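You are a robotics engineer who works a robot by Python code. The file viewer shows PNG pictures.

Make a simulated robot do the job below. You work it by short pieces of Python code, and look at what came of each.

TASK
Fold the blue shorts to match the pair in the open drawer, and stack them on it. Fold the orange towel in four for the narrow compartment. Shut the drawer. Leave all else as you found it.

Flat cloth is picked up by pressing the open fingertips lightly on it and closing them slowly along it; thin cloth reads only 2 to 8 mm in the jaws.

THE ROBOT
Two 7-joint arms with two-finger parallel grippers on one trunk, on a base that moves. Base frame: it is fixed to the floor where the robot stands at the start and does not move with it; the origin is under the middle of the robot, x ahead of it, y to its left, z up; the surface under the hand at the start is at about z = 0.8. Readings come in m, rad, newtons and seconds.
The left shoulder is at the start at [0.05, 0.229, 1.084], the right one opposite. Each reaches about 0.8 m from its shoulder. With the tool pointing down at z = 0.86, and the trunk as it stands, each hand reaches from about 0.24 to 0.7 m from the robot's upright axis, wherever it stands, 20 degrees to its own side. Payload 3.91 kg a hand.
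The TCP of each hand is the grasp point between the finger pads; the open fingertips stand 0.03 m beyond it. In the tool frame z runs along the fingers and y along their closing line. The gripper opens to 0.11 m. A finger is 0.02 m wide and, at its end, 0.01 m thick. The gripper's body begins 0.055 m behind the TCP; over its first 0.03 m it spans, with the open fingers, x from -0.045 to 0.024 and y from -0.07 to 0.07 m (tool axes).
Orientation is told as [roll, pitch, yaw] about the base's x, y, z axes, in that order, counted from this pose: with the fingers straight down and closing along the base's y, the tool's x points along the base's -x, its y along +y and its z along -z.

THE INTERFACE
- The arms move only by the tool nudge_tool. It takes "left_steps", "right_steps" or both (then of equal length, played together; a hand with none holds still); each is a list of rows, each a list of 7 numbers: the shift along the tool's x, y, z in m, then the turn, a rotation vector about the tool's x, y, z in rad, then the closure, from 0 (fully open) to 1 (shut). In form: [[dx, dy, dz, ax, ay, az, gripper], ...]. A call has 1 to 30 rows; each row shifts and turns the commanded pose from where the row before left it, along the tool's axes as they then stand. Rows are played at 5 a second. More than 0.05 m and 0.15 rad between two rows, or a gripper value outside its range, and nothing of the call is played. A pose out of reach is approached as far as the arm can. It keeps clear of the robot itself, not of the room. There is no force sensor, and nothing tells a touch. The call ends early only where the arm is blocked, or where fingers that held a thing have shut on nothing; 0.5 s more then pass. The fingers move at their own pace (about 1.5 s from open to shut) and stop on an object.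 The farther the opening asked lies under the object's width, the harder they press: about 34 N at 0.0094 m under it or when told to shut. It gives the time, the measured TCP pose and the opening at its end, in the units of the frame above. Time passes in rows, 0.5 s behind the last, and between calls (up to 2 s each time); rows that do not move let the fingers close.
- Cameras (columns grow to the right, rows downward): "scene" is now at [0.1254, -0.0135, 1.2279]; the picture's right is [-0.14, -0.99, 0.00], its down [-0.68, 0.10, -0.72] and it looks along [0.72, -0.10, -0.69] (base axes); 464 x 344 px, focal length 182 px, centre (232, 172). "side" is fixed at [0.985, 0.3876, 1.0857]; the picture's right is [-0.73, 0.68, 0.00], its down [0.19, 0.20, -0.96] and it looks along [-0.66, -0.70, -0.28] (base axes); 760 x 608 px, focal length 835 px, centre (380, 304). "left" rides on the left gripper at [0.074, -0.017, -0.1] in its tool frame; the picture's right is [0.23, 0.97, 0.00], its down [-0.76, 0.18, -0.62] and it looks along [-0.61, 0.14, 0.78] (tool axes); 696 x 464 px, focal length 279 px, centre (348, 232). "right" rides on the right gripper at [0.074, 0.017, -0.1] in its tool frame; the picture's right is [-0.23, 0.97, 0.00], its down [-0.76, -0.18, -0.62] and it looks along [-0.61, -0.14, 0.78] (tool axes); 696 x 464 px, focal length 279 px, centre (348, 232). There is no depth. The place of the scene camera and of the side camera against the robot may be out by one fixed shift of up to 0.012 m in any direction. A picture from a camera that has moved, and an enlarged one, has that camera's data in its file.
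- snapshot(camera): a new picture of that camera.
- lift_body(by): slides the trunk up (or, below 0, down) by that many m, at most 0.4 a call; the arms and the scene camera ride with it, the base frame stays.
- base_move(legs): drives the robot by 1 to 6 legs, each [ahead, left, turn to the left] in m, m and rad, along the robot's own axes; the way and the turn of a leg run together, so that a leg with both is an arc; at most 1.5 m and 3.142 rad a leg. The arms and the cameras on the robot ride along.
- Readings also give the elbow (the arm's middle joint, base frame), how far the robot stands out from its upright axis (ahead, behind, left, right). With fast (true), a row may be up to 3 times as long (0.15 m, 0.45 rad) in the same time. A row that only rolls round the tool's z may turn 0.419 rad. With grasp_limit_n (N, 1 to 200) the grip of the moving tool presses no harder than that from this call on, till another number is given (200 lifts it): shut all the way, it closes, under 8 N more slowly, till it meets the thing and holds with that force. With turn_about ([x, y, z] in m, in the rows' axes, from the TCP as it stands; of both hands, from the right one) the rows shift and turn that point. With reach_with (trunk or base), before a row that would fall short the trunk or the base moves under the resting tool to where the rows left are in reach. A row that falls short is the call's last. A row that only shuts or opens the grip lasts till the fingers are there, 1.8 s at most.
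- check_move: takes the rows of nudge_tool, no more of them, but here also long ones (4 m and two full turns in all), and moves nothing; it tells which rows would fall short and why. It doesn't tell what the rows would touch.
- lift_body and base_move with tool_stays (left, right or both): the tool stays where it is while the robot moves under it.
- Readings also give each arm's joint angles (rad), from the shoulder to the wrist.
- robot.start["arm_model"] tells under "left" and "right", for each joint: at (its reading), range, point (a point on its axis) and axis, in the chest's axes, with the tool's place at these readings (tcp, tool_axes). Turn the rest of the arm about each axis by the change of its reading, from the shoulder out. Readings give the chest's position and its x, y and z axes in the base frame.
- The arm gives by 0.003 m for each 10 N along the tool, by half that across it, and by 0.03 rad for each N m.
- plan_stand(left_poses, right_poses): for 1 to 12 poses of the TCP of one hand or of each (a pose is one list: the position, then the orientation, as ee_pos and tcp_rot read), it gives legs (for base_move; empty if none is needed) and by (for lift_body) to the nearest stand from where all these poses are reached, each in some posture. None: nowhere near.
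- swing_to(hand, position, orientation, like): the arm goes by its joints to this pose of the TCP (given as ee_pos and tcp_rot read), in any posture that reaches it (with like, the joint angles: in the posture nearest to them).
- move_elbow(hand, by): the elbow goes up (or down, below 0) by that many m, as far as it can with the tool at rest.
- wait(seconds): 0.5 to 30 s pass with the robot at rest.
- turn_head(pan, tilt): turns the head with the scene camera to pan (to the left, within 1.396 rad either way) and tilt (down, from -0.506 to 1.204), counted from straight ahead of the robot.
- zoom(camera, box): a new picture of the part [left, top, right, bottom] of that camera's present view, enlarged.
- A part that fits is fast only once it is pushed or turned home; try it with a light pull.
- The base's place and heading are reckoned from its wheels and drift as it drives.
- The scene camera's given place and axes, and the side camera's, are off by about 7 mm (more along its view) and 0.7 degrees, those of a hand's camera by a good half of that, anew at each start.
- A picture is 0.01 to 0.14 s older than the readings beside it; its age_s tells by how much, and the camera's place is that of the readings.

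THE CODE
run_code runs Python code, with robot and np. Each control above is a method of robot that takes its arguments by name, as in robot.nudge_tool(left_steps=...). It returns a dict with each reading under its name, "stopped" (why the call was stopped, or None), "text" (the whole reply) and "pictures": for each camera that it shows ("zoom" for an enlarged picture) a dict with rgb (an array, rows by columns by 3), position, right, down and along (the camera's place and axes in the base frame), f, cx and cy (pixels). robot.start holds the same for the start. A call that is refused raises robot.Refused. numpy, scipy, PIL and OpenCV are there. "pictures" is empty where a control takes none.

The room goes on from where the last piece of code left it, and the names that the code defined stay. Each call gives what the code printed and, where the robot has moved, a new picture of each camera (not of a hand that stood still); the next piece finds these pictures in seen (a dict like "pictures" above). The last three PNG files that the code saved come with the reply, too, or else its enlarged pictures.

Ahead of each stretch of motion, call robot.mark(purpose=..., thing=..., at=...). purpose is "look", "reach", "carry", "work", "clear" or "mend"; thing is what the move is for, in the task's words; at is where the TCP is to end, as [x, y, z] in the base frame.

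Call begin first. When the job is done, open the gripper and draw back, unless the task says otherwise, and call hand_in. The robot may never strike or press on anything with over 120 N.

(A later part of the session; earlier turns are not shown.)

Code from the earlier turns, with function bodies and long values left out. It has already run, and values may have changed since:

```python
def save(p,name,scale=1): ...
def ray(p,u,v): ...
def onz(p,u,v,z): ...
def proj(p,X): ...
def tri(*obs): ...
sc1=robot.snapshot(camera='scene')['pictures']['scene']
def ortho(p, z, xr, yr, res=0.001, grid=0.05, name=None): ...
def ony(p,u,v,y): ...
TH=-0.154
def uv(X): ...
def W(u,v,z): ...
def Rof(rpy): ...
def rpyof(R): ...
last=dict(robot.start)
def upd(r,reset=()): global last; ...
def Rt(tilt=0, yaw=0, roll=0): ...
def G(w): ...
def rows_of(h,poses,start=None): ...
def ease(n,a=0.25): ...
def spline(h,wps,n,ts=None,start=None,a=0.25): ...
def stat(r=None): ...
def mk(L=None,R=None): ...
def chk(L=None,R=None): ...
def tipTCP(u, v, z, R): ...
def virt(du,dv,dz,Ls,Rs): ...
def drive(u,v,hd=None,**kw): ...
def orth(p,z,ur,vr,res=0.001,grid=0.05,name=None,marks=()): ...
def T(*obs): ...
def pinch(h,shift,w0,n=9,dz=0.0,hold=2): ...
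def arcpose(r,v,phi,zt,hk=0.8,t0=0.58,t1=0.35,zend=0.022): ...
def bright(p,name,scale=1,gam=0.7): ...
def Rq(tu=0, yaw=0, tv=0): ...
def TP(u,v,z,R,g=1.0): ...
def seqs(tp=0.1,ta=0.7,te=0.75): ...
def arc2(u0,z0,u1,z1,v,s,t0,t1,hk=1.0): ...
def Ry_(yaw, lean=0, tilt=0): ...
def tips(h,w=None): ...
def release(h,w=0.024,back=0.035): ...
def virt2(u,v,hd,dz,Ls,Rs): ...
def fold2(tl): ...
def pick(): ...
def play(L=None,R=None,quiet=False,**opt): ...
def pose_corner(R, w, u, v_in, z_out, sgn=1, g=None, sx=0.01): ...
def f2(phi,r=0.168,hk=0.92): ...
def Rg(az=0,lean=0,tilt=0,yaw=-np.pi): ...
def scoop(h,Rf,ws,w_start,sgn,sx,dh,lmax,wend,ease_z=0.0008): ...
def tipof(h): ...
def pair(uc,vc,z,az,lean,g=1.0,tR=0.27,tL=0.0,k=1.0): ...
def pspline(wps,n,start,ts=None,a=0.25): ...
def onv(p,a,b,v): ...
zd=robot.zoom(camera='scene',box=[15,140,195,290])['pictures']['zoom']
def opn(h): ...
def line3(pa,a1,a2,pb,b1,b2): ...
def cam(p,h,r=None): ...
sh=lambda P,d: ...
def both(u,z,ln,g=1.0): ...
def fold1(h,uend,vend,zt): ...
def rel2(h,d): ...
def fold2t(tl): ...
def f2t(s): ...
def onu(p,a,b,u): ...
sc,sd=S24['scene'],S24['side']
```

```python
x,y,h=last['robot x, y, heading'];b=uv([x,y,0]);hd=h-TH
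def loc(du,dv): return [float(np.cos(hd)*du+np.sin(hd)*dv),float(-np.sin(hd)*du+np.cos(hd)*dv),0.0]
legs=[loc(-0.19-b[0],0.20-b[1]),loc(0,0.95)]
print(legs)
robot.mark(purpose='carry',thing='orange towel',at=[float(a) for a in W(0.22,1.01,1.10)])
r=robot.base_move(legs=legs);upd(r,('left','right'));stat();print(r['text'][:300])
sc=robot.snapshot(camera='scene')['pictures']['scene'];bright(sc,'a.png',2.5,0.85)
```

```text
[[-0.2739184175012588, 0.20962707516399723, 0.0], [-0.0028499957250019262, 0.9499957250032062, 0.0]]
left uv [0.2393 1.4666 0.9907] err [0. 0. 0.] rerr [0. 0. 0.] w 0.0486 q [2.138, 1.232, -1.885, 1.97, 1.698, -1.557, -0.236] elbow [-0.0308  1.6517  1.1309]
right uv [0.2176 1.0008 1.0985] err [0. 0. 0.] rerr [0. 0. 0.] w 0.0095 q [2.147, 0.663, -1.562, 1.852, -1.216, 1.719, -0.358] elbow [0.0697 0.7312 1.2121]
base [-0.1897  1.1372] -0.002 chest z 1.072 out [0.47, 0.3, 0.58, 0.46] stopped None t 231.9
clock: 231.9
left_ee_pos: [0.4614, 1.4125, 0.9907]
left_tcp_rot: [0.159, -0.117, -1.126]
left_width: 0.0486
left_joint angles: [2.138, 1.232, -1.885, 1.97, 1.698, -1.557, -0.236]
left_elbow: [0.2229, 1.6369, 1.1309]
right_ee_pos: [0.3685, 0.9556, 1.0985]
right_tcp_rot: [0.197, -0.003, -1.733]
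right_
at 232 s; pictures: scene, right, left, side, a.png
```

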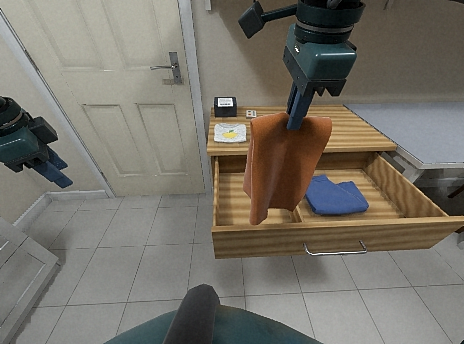

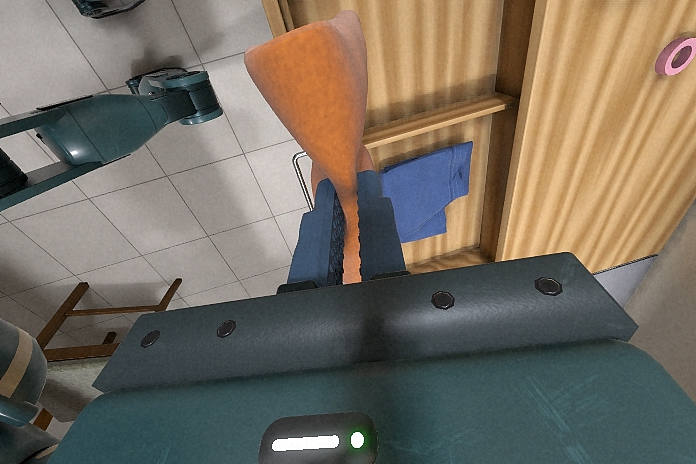

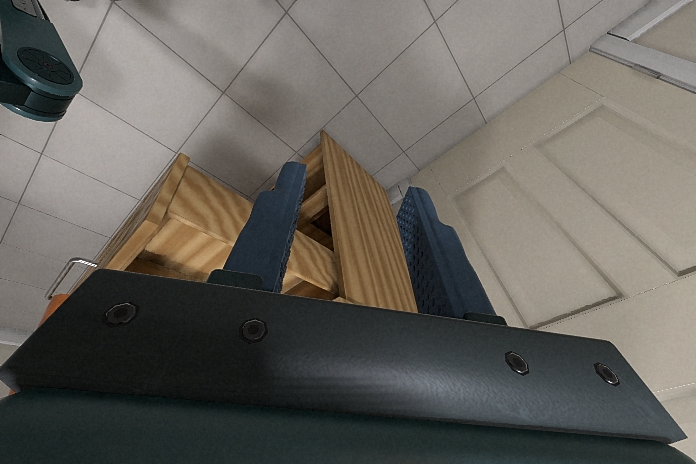

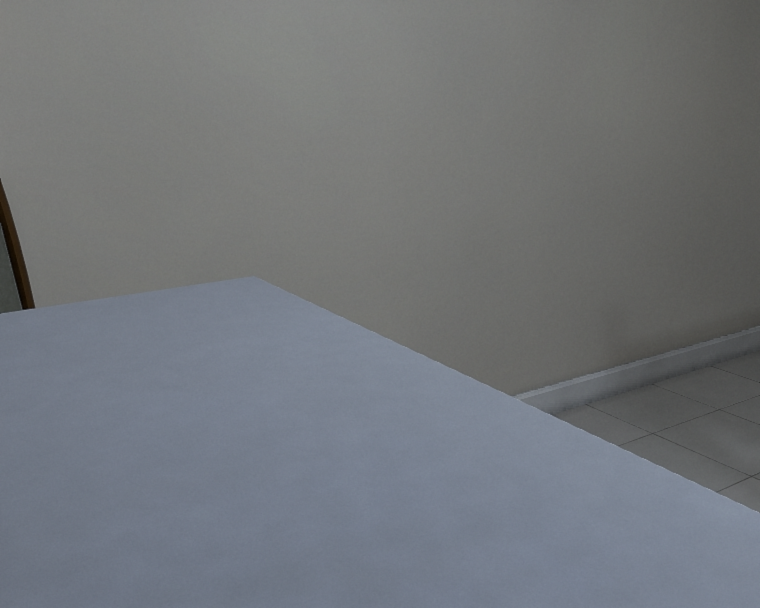

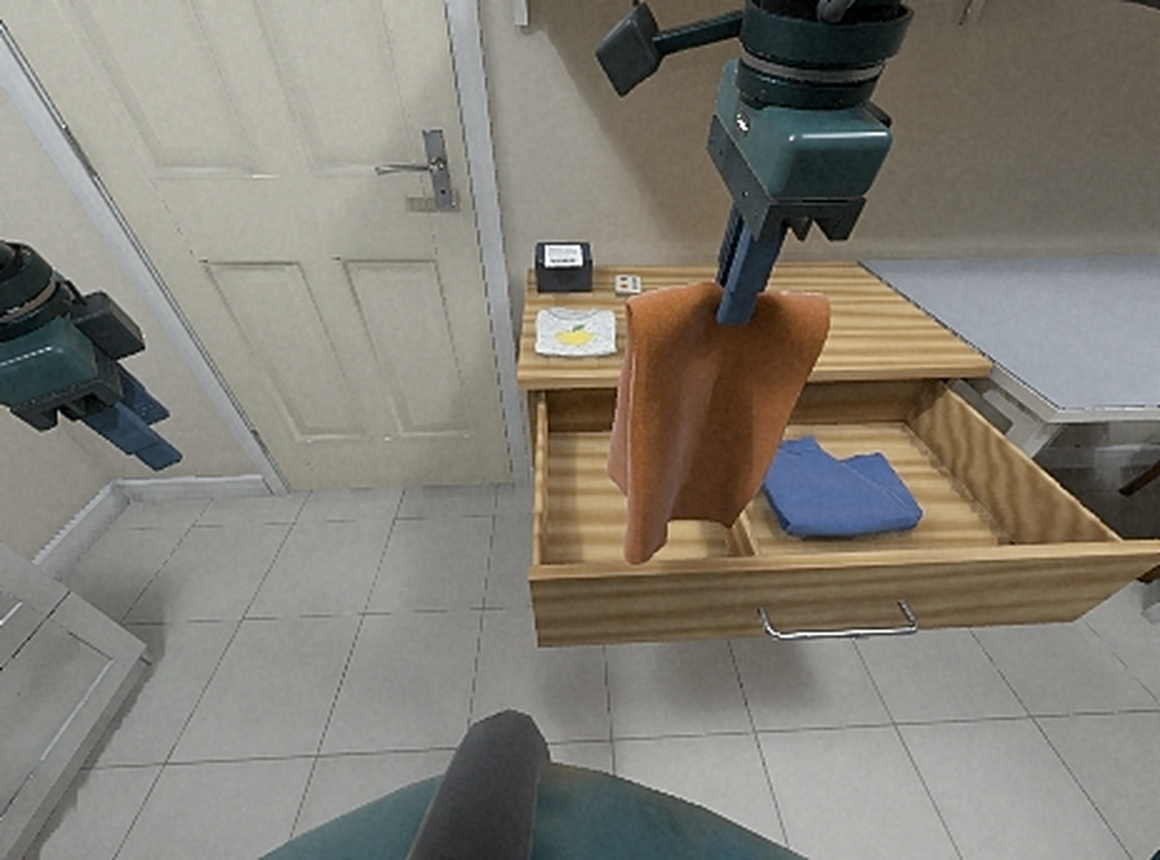

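```python
zN=robot.zoom(camera='scene',box=[200,130,360,270])['pictures']['zoom']
pr=cam(robot.snapshot(camera='right')['pictures']['right'],'right');pl=cam(robot.snapshot(camera='left')['pictures']['left'],'left')
bright(zN,'a.png',2,0.85);bright(pr,'b.png',2,0.85);bright(pl,'c.png',2,0.85);print(np.asarray(zN['rgb']).shape)
```

```text
(344, 464, 3)
at 233 s; pictures: a.png, b.png, c.png
```

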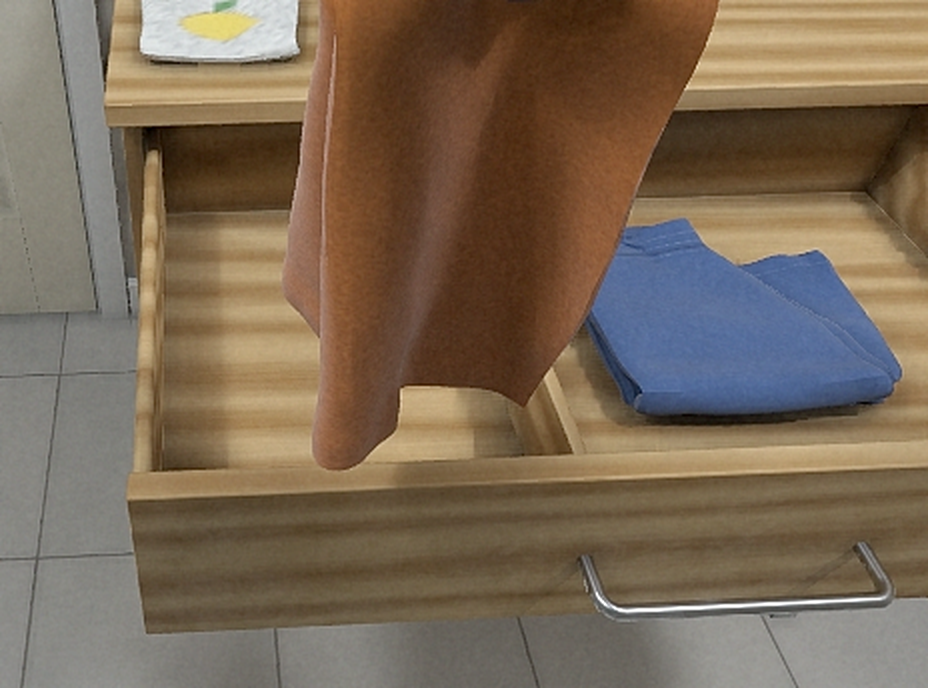

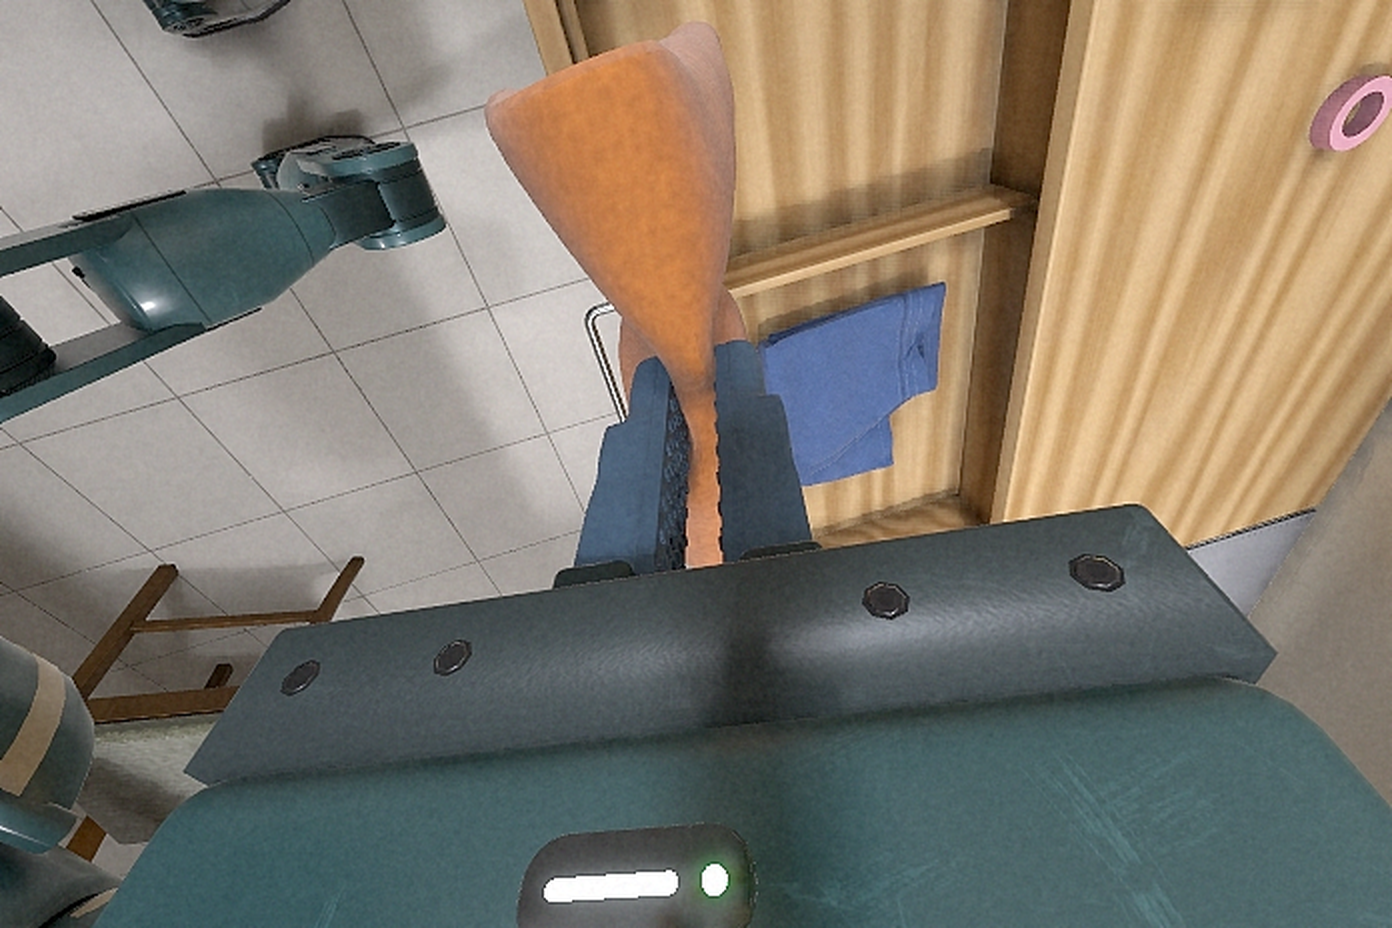

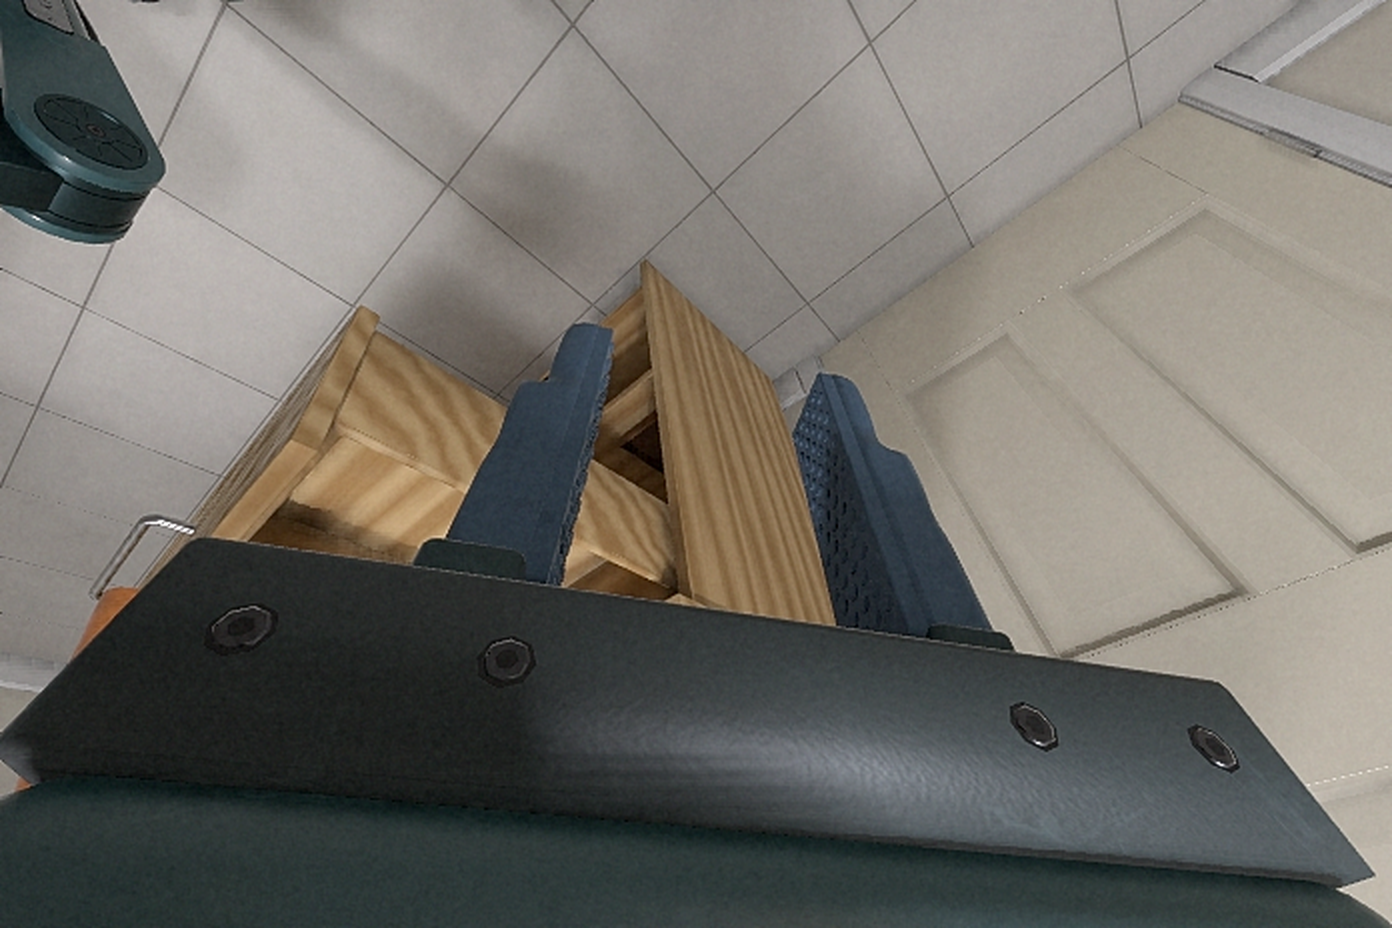

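```python
h2=lambda p,x,y:(p,x/2,y/2)
print('panel top front left',T(h2(zN,127,500),h2(pl,291,441)))
print('panel top back left',T(h2(zN,131,473),h2(pl,320,449)))
print('panel bottom front left',T(h2(zN,146,633),h2(pl,360,306)))
print('handle left bend',T(h2(zN,607,608),h2(pl,146,521),h2(pr,592,315)))
print('handle right bend',T(h2(zN,888,598),h2(pl,95,595)))
print('back right floor corner',T(h2(zN,868,191),h2(pr,958,495)))
print('shorts waist corner',T(h2(zN,686,219),h2(pr,937,390)))
print('shorts hem corner',T(h2(zN,820,251),h2(pr,892,464)))
print('cab corner bottom',T(h2(zN,108,126),h2(pl,682,595)))
for z in (0.635,):
    print('floor back left',uv(onz(zN,166/2,211/2,z)),'floor left near',uv(onz(zN,163/2,465/2,z)),'divider base',uv(onz(zN,526/2,452/2,z)),uv(onz(pr,990/2,183/2,z)),uv(onz(pr,730/2,258/2,z)))
print('cab top edge',uv(onz(zN,105/2,106/2,0.80)),uv(onz(zN,900/2,87/2,0.80)),uv(onz(pr,1093/2,0,0.80)),uv(onz(pr,1003/2,518/2,0.80)))
print('divider top',uv(onz(zN,583/2,452/2,0.725)),uv(onz(pr,1020/2,208/2,0.725)),uv(onz(pr,735/2,290/2,0.725)))
print('panel top (right cam)',uv(onz(pr,524/2,0,0.765)),uv(onz(pr,555/2,0,0.765)))
```

```text
panel top front left (array([0.2009, 1.1695, 0.7811]), array([0.0034, 0.0034]))
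panel top back left (array([0.2187, 1.1683, 0.7772]), array([0.0024, 0.0024]))
panel bottom front left (array([0.2004, 1.1691, 0.6155]), array([0.0032, 0.0032]))
handle left bend (array([0.1652, 0.8905, 0.6965]), array([0.0062, 0.0036, 0.0044]))
handle right bend (array([0.1609, 0.7223, 0.6947]), array([0.005, 0.005]))
back right floor corner (array([0.5805, 0.4429, 0.6383]), array([0.0027, 0.0027]))
shorts waist corner (array([0.5301, 0.6602, 0.6582]), array([0.0037, 0.0037]))
shorts hem corner (array([0.4605, 0.5813, 0.6782]), array([0.002, 0.002]))
cab corner bottom (array([0.5533, 1.1945, 0.7813]), array([0.0077, 0.0077]))
floor back left [0.5963 1.1518 0.635 ] floor left near [0.3111 1.1571 0.635 ] divider base [0.3051 0.8835 0.635 ] [0.595  0.8733 0.635 ] [0.3156 0.8798 0.635 ]
cab top edge [0.5421 1.1945 0.8   ] [0.528  0.5302 0.8   ] [0.5439 1.0235 0.8   ] [0.5327 0.5621 0.8   ]
divider top [0.246  0.8854 0.725 ] [0.5654 0.8756 0.725 ] [0.2982 0.8824 0.725 ]
panel top (right cam) [0.2033 1.1052 0.765 ] [0.2206 1.1012 0.765 ]
at 233 s; pictures: none, as the robot has not moved
```

```python
p0=np.array(last['right_ee_pos']);R_=Rof(last['right_tcp_rot'])
def ontoolx(x,y,tx):
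    o,d=ray(pr,x/2,y/2);o=R_.T@(o-p0);d=R_.T@d;return (o+d*(tx-o[0])/d[0]).round(3)
for pt in ((283,630),(1140,504),(187,772),(1277,653),(205,790),(1230,680),(100,925),(1390,800)): print(pt,ontoolx(*pt,0.024),ontoolx(*pt,0.03))
Rl=lambda l,az=0:Rg(np.pi/2+az,l,0)
print(tipof('right'))
S1=spline('right',[TP(0.36,1.025,1.035,Rl(-0.25)),TP(0.465,1.045,0.96,Rl(-0.3)),TP(0.522,1.05,0.878,Rl(-0.32))],16)
chk(None,S1)
S2=spline('right',[TP(0.50,1.018,0.84,Rl(-0.32)),TP(0.42,1.015,0.755,Rl(-0.3)),TP(0.32,1.015,0.657,Rl(-0.12))],12,start=S1[-1])
chk(None,S1+S2)
```

```text
(283, 630) [ 0.024 -0.052 -0.056] [ 0.03  -0.044 -0.061]
(1140, 504) [ 0.024  0.052 -0.057] [ 0.03   0.048 -0.062]
(187, 772) [ 0.024 -0.052 -0.074] [ 0.03  -0.044 -0.077]
(1277, 653) [ 0.024  0.052 -0.075] [ 0.03   0.048 -0.078]
(205, 790) [ 0.024 -0.048 -0.076] [ 0.03  -0.041 -0.079]
(1230, 680) [ 0.024  0.048 -0.077] [ 0.03   0.044 -0.08 ]
(100, 925) [ 0.024 -0.051 -0.087] [ 0.03  -0.042 -0.089]
(1390, 800) [ 0.024  0.051 -0.086] [ 0.03   0.047 -0.087]
[0.2234 1.0007 1.0691]
right_steps 16 max step 0.0292 0.012
right hand would fall short: row 16 (row 16: the arm is stretched; short by 0.004 m and 0.0 rad; no clear posture reaches the last pose from here; it does with the base 0.1 m ahead and 0.0 to the left; it does with the tool turned by [0.297, -0.419, 0.122] rad about the base axes; with reach_with the robot looks for a place from which the rows are in reach)
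right_steps 28 max step 0.0324 0.05
right hand would fall short: row 16 (row 16: the arm is stretched; short by 0.004 m and 0.0 rad; another posture of the arm reaches the last pose; with reach_with the robot looks for a place from which the rows are in reach)
at 233 s; pictures: scene, side
```

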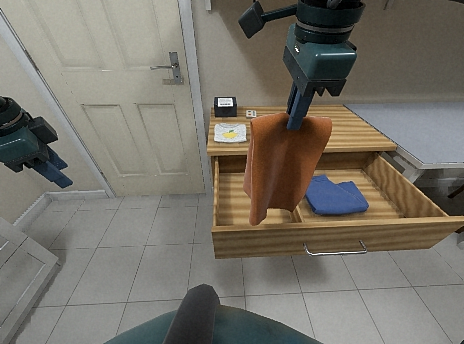

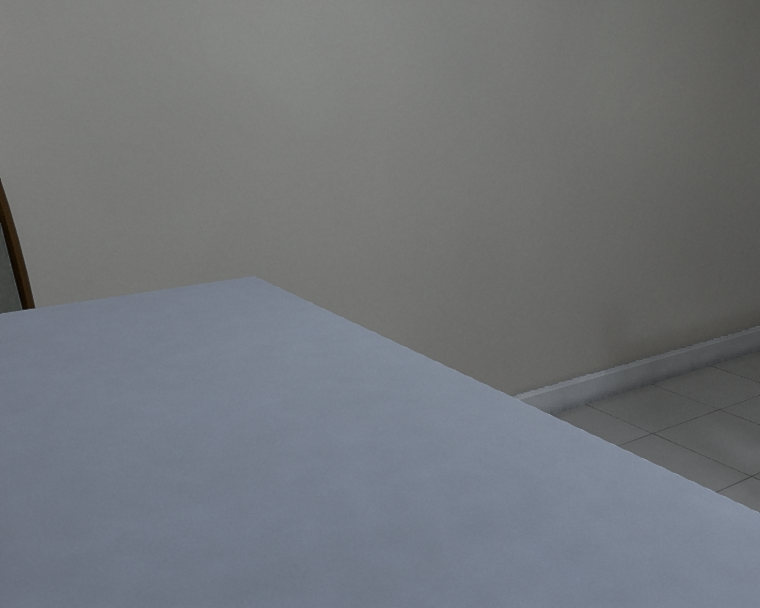

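```python
S1=spline('right',[TP(0.35,1.022,1.04,Rl(-0.25)),TP(0.455,1.042,0.965,Rl(-0.3)),TP(0.515,1.05,0.876,Rl(-0.34))],15)
t=chk(None,S1)
if 'every row' in t:
    robot.mark(purpose='carry',thing='orange towel',at=[float(a) for a in S1[-1][0]])
    r=play(None,S1)
    zN=robot.zoom(camera='scene',box=[205,125,305,235])['pictures']['zoom'];bright(zN,'a.png',2,0.8)
```

```text
right_steps 15 max step 0.0308 0.012
every row is in reach
left uv [0.2392 1.4662 0.9908] err [-0.0001 -0.0003  0.0001] rerr [ 0.002  0.001 -0.001] w 0.0486 q [2.138, 1.232, -1.885, 1.97, 1.698, -1.557, -0.234] elbow [-0.0308  1.6517  1.1309]
right uv [0.5053 1.0502 0.904 ] err [ 0.0003  0.0002 -0.0003] rerr [-0.002 -0.001 -0.   ] w 0.0095 q [1.623, -0.017, -1.707, 0.473, -1.588, 1.255, -1.068] elbow [0.1663 0.9306 1.0851]
base [-0.1897  1.1371] -0.002 chest z 1.072 out [0.73, 0.3, 0.58, 0.3] stopped None t 236.6
at 237 s; pictures: scene, right, side, a.png
```

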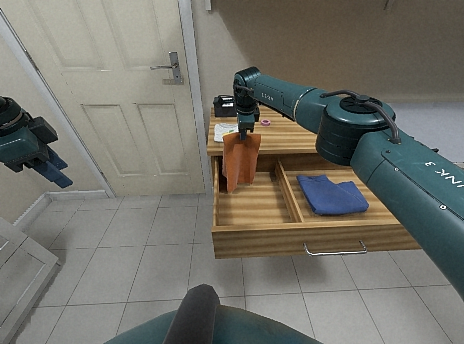

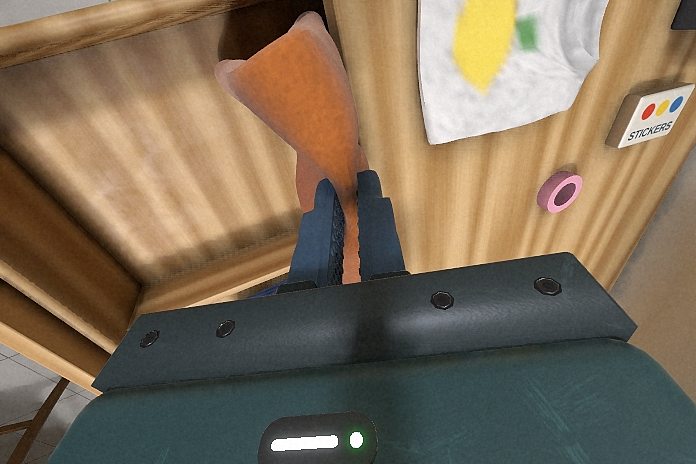

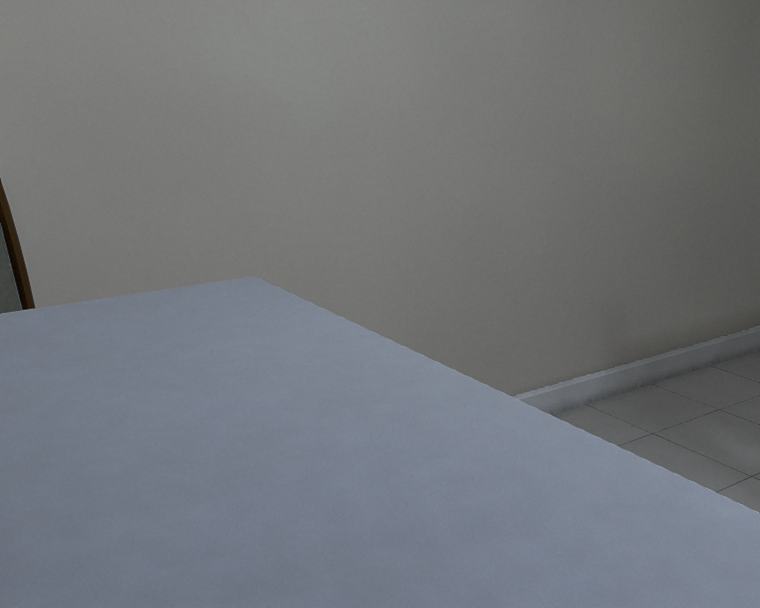

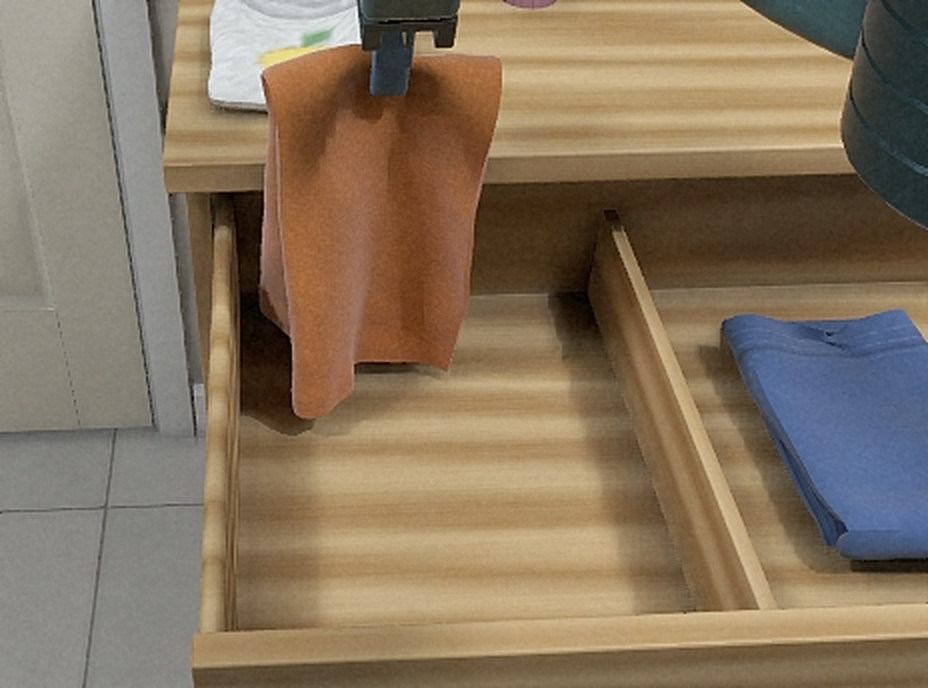

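```python
for n,(x,y) in dict(flap=(305,418),flap2=(352,392),root=(357,362),mid=(415,362),right=(447,372),far=(262,305)).items(): print(n,uv(onz(zN,x/2,y/2,0.647)))
pr=cam(seen['right'],'right');bright(pr,'b.png',2,0.7)
print(T((zN,303/2,416/2),(pr,216,72)))
```

```text
flap [0.4592 1.1094 0.647 ]
flap2 [0.4814 1.0755 0.647 ]
root [0.5106 1.0695 0.647 ]
mid [0.508  1.0282 0.647 ]
right [0.4966 1.0068 0.647 ]
far [0.5758 1.1357 0.647 ]
(array([0.46  , 1.1083, 0.6483]), array([0.0024, 0.0024]))
at 237 s; pictures: b.png
```

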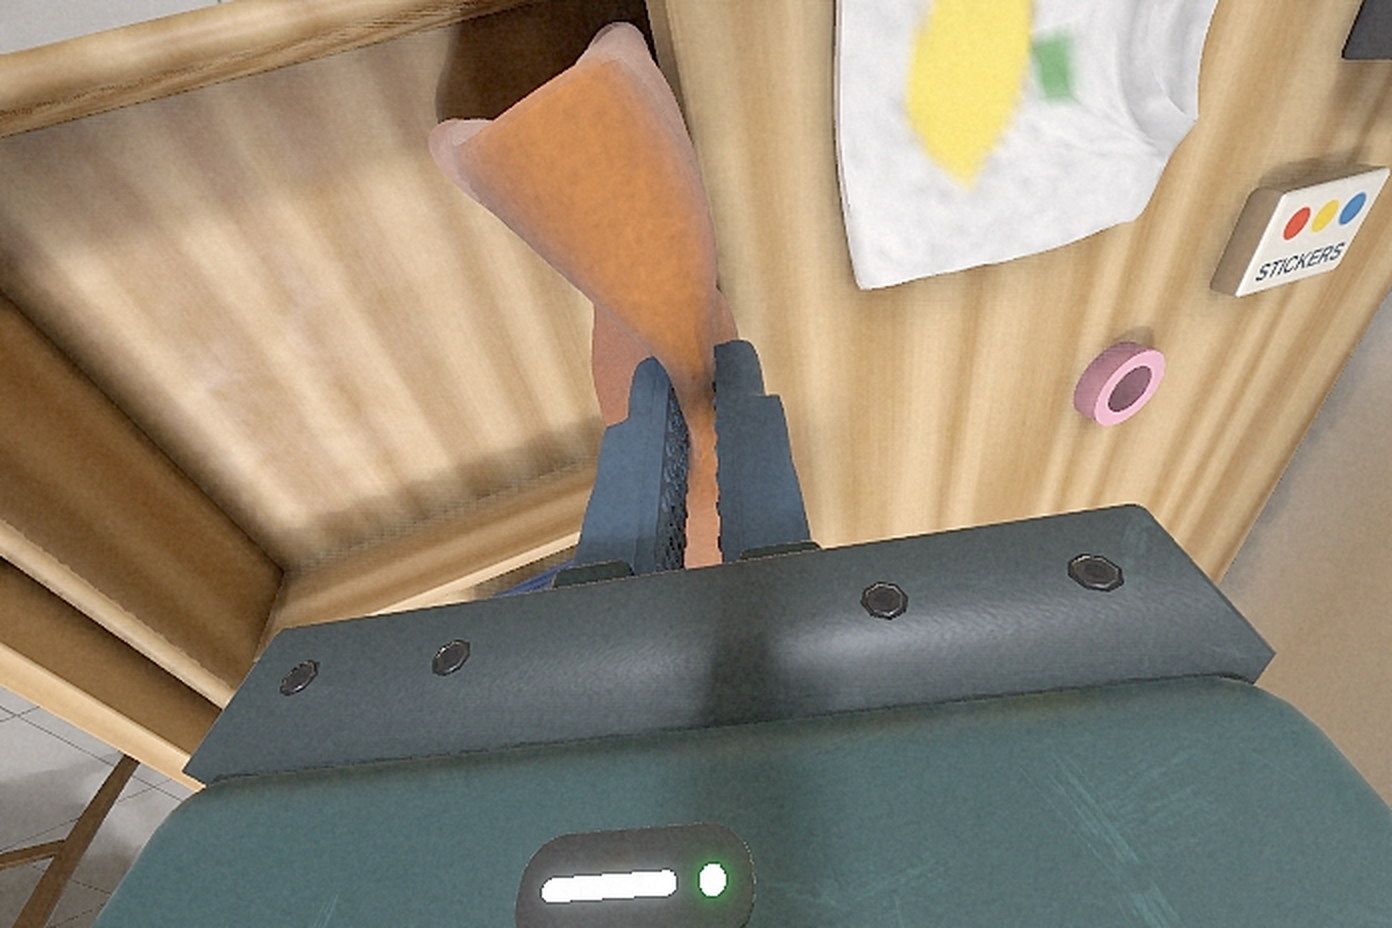

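```python
S2=spline('right',[TP(0.508,1.042,0.859,Rl(-0.34)),TP(0.48,1.008,0.84,Rl(-0.34)),TP(0.445,1.002,0.805,Rl(-0.32))],9)
t=chk(None,S2)
if 'every row' in t:
    robot.mark(purpose='carry',thing='orange towel',at=[float(a) for a in S2[-1][0]])
    r=play(None,S2)
    zN=robot.zoom(camera='scene',box=[205,135,305,235])['pictures']['zoom'];bright(zN,'a.png',2,0.8)
```

```text
right_steps 9 max step 0.0176 0.008
every row is in reach
left uv [0.2393 1.4663 0.9908] err [ 0.     -0.0003  0.0001] rerr [ 0.002  0.001 -0.001] w 0.0486 q [2.138, 1.232, -1.883, 1.97, 1.7, -1.557, -0.236] elbow [-0.0308  1.6517  1.1309]
right uv [0.4355 1.0019 0.8335] err [-0.0001 -0.0001  0.    ] rerr [ 0.003  0.004 -0.002] w 0.0095 q [1.604, 0.368, -1.834, 1.164, -1.681, 1.133, -0.723] elbow [0.1513 0.8128 1.076 ]
base [-0.1897  1.1371] -0.002 chest z 1.0716 out [0.67, 0.3, 0.58, 0.39] stopped None t 240.7
at 241 s; pictures: scene, right, side, a.png
```

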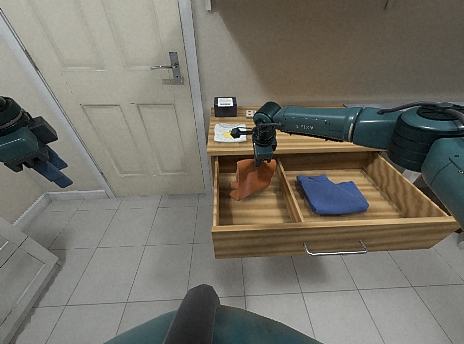

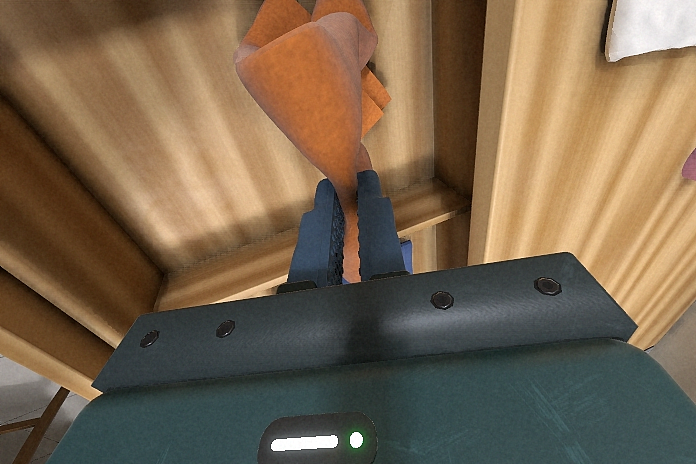

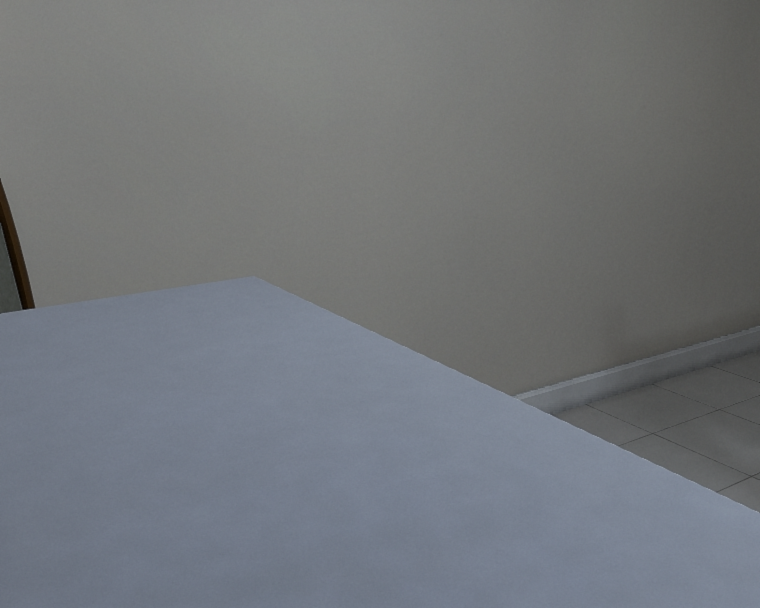

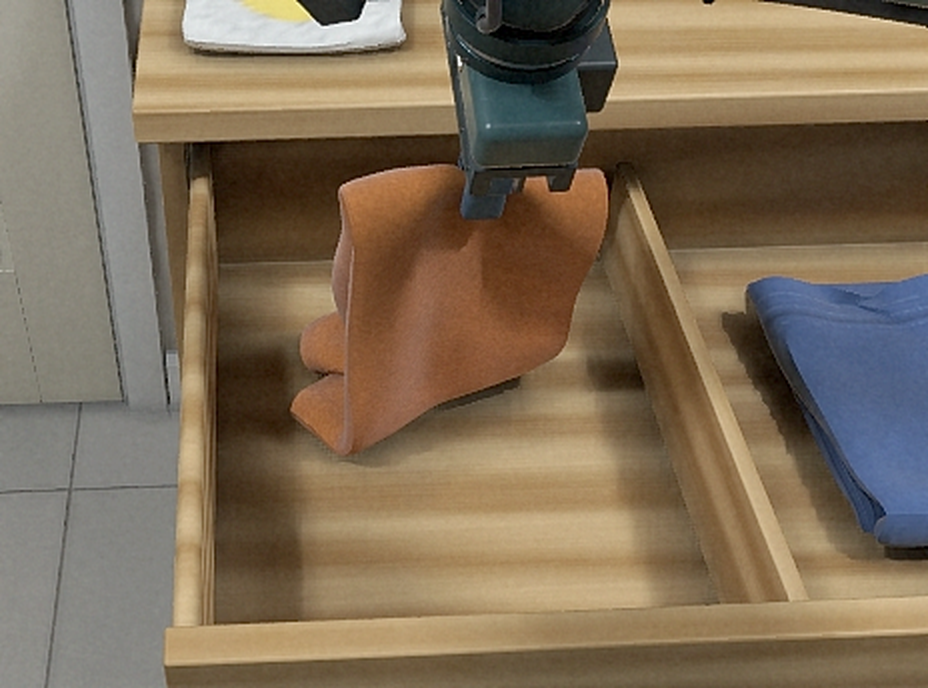

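```python
zr=cam(robot.zoom(camera='right',box=[200,0,440,160])['pictures']['zoom'],'right');bright(zr,'b.png',1.5,0.75)
zM=robot.zoom(camera='scene',box=[222,155,282,205])['pictures']['zoom'];bright(zM,'a.png',2,0.7)
pr=cam(seen['right'],'right')
for n,(x,y) in dict(under_left=(292,408),under_bend=(347,455),top_left=(301,350),shadow1=(440,408),shadow2=(520,388)).items(): print(n,uv(onz(zN,x/2,y/2,0.642)))
for n,(x,y) in dict(c1=(391,100),c2=(383,114),c3=(363,135),c4=(367,66),l=(262,3),b=(240,45)).items(): print(n,uv(onz(pr,x,y,0.642)))
```

```text
under_left [0.4493 1.1082 0.642 ]
under_bend [0.4104 1.0777 0.642 ]
top_left [0.4984 1.0997 0.642 ]
shadow1 [0.4436 1.0176 0.642 ]
shadow2 [0.4569 0.9654 0.642 ]
c1 [0.5431 0.9936 0.642 ]
c2 [0.5321 0.9826 0.642 ]
c3 [0.5057 0.9683 0.642 ]
c4 [0.5233 1.0308 0.642 ]
l [0.4461 1.096  0.642 ]
b [0.4177 1.0746 0.642 ]
at 241 s; pictures: b.png, a.png
```

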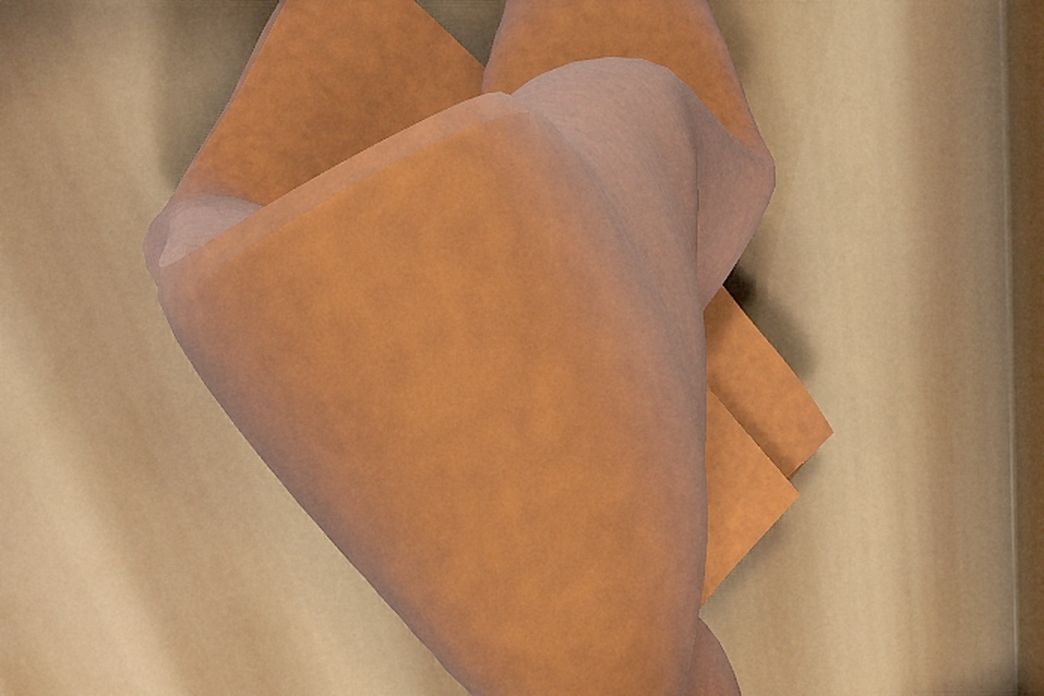

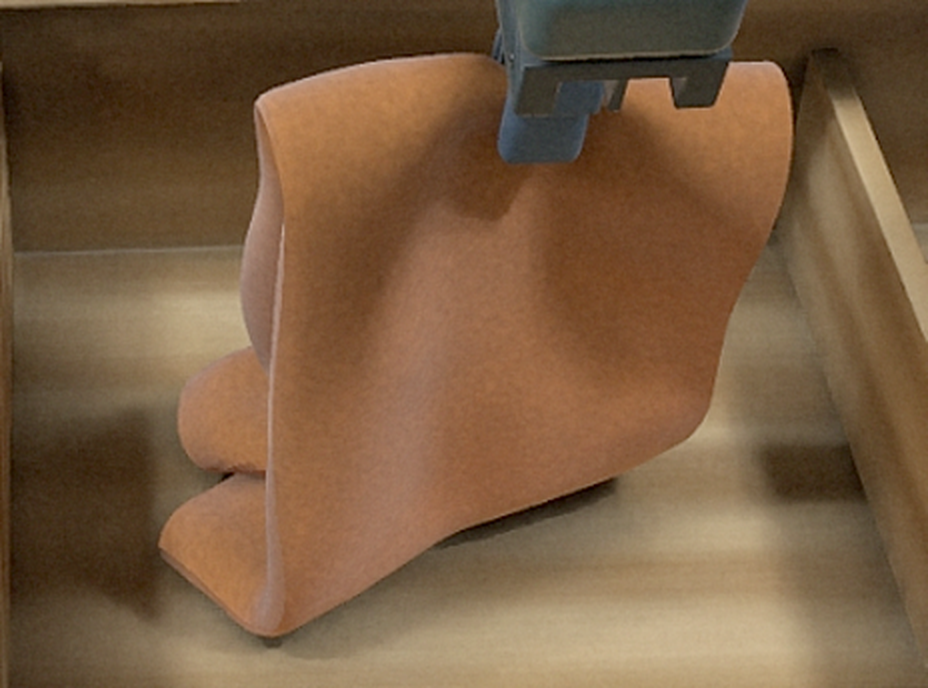

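```python
for lean in (-0.45,-0.5,-0.55,-0.6):
    S3=spline('right',[TP(0.475,1.018,0.862,Rl(-0.38,-0.06)),TP(0.533,1.035,0.88,Rl(lean,-0.15))],9)
    t=chk(None,S3)
    if 'every row' in t: break
if 'every row' in t:
    print(lean)
    robot.mark(purpose='mend',thing='orange towel',at=[float(a) for a in S3[-1][0]])
    r=play(None,S3)
    zN=robot.zoom(camera='scene',box=[205,125,305,235])['pictures']['zoom'];bright(zN,'a.png',2,0.8)
```

```text
right_steps 9 max step 0.0182 0.032
every row is in reach
-0.45
left uv [0.2393 1.4662 0.9908] err [ 0.0001 -0.0004  0.0001] rerr [ 0.002  0.001 -0.001] w 0.0486 q [2.138, 1.232, -1.883, 1.97, 1.7, -1.559, -0.234] elbow [-0.0308  1.6517  1.1309]
right uv [0.5201 1.0376 0.9074] err [0.     0.0006 0.0004] rerr [-0.003 -0.001  0.001] w 0.0095 q [1.635, 0.009, -1.77, 0.536, -1.662, 1.175, -0.852] elbow [0.1665 0.9226 1.088 ]
base [-0.1897  1.1371] -0.002 chest z 1.0716 out [0.74, 0.3, 0.58, 0.3] stopped None t 243.5
at 244 s; pictures: scene, right, side, a.png
```

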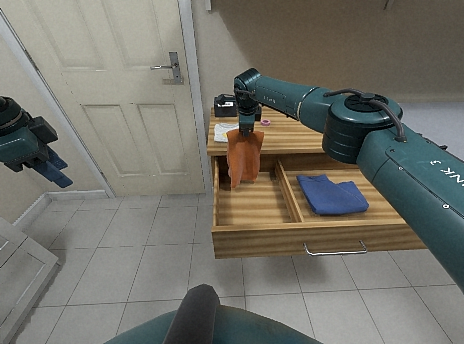

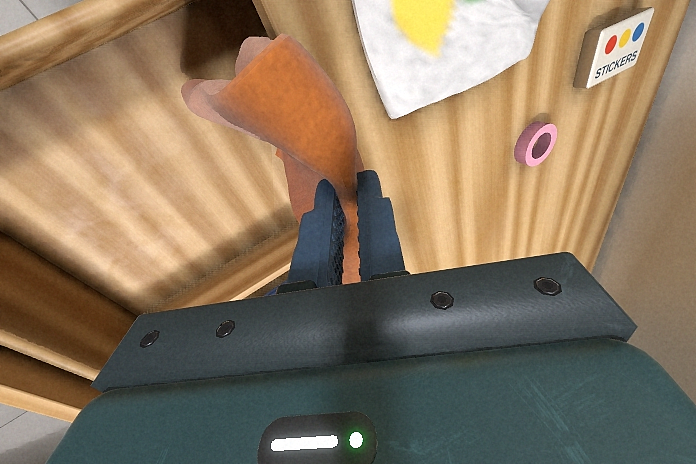

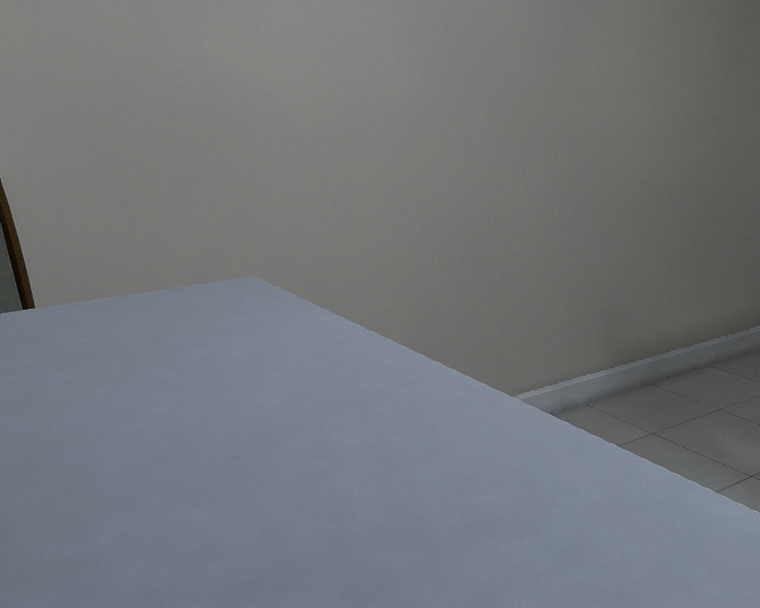

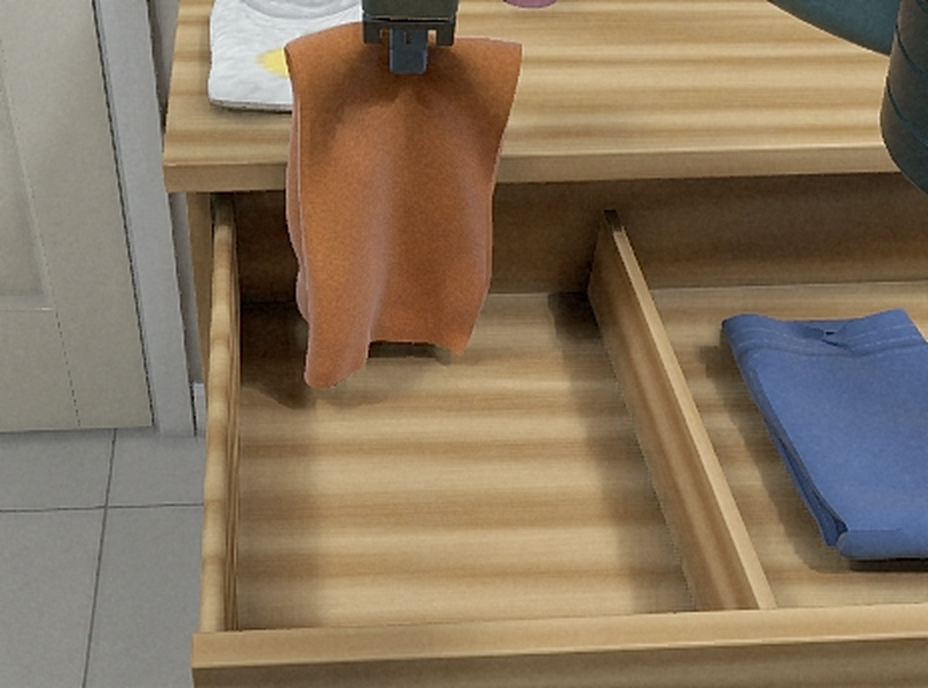

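```python
for n,(x,y) in dict(flap=(318,388),flap2=(362,368),root=(372,342),mid=(430,342),right=(462,353)).items(): print(n,uv(onz(zN,x/2,y/2,0.652)))
S2=spline('right',[TP(0.522,1.032,0.859,Rl(-0.45,-0.15)),TP(0.475,1.022,0.842,Rl(-0.45,-0.12)),TP(0.415,1.016,0.808,Rl(-0.42,-0.06))],10)
t=chk(None,S2)
if 'every row' in t:
    robot.mark(purpose='carry',thing='orange towel',at=[float(a) for a in S2[-1][0]])
    r=play(None,S2)
    zN=robot.zoom(camera='scene',box=[215,145,295,215])['pictures']['zoom'];bright(zN,'a.png',2,0.8)
    zr=cam(robot.zoom(camera='right',box=[200,0,480,190])['pictures']['zoom'],'right');bright(zr,'b.png',1.5,0.75)
```

```text
flap [0.4816 1.0992 0.652 ]
flap2 [0.4991 1.0671 0.652 ]
root [0.5249 1.0575 0.652 ]
mid [0.5223 1.0158 0.652 ]
right [0.5096 0.9945 0.652 ]
right_steps 10 max step 0.0186 0.018
every row is in reach
left uv [0.2392 1.4662 0.9908] err [-0.0001 -0.0003  0.0001] rerr [ 0.002  0.001 -0.001] w 0.0486 q [2.138, 1.232, -1.885, 1.97, 1.698, -1.557, -0.236] elbow [-0.0308  1.6517  1.1309]
right uv [0.4026 1.0179 0.8355] err [-0.0002  0.0012  0.0001] rerr [ 0.002 -0.002 -0.002] w 0.0095 q [1.663, 0.421, -1.913, 1.433, -1.847, 1.089, -0.386] elbow [0.1444 0.7965 1.0919]
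base [-0.1897  1.1371] -0.002 chest z 1.0719 out [0.63, 0.3, 0.58, 0.41] stopped None t 247.8
at 248 s; pictures: scene, right, side, a.png, b.png
```

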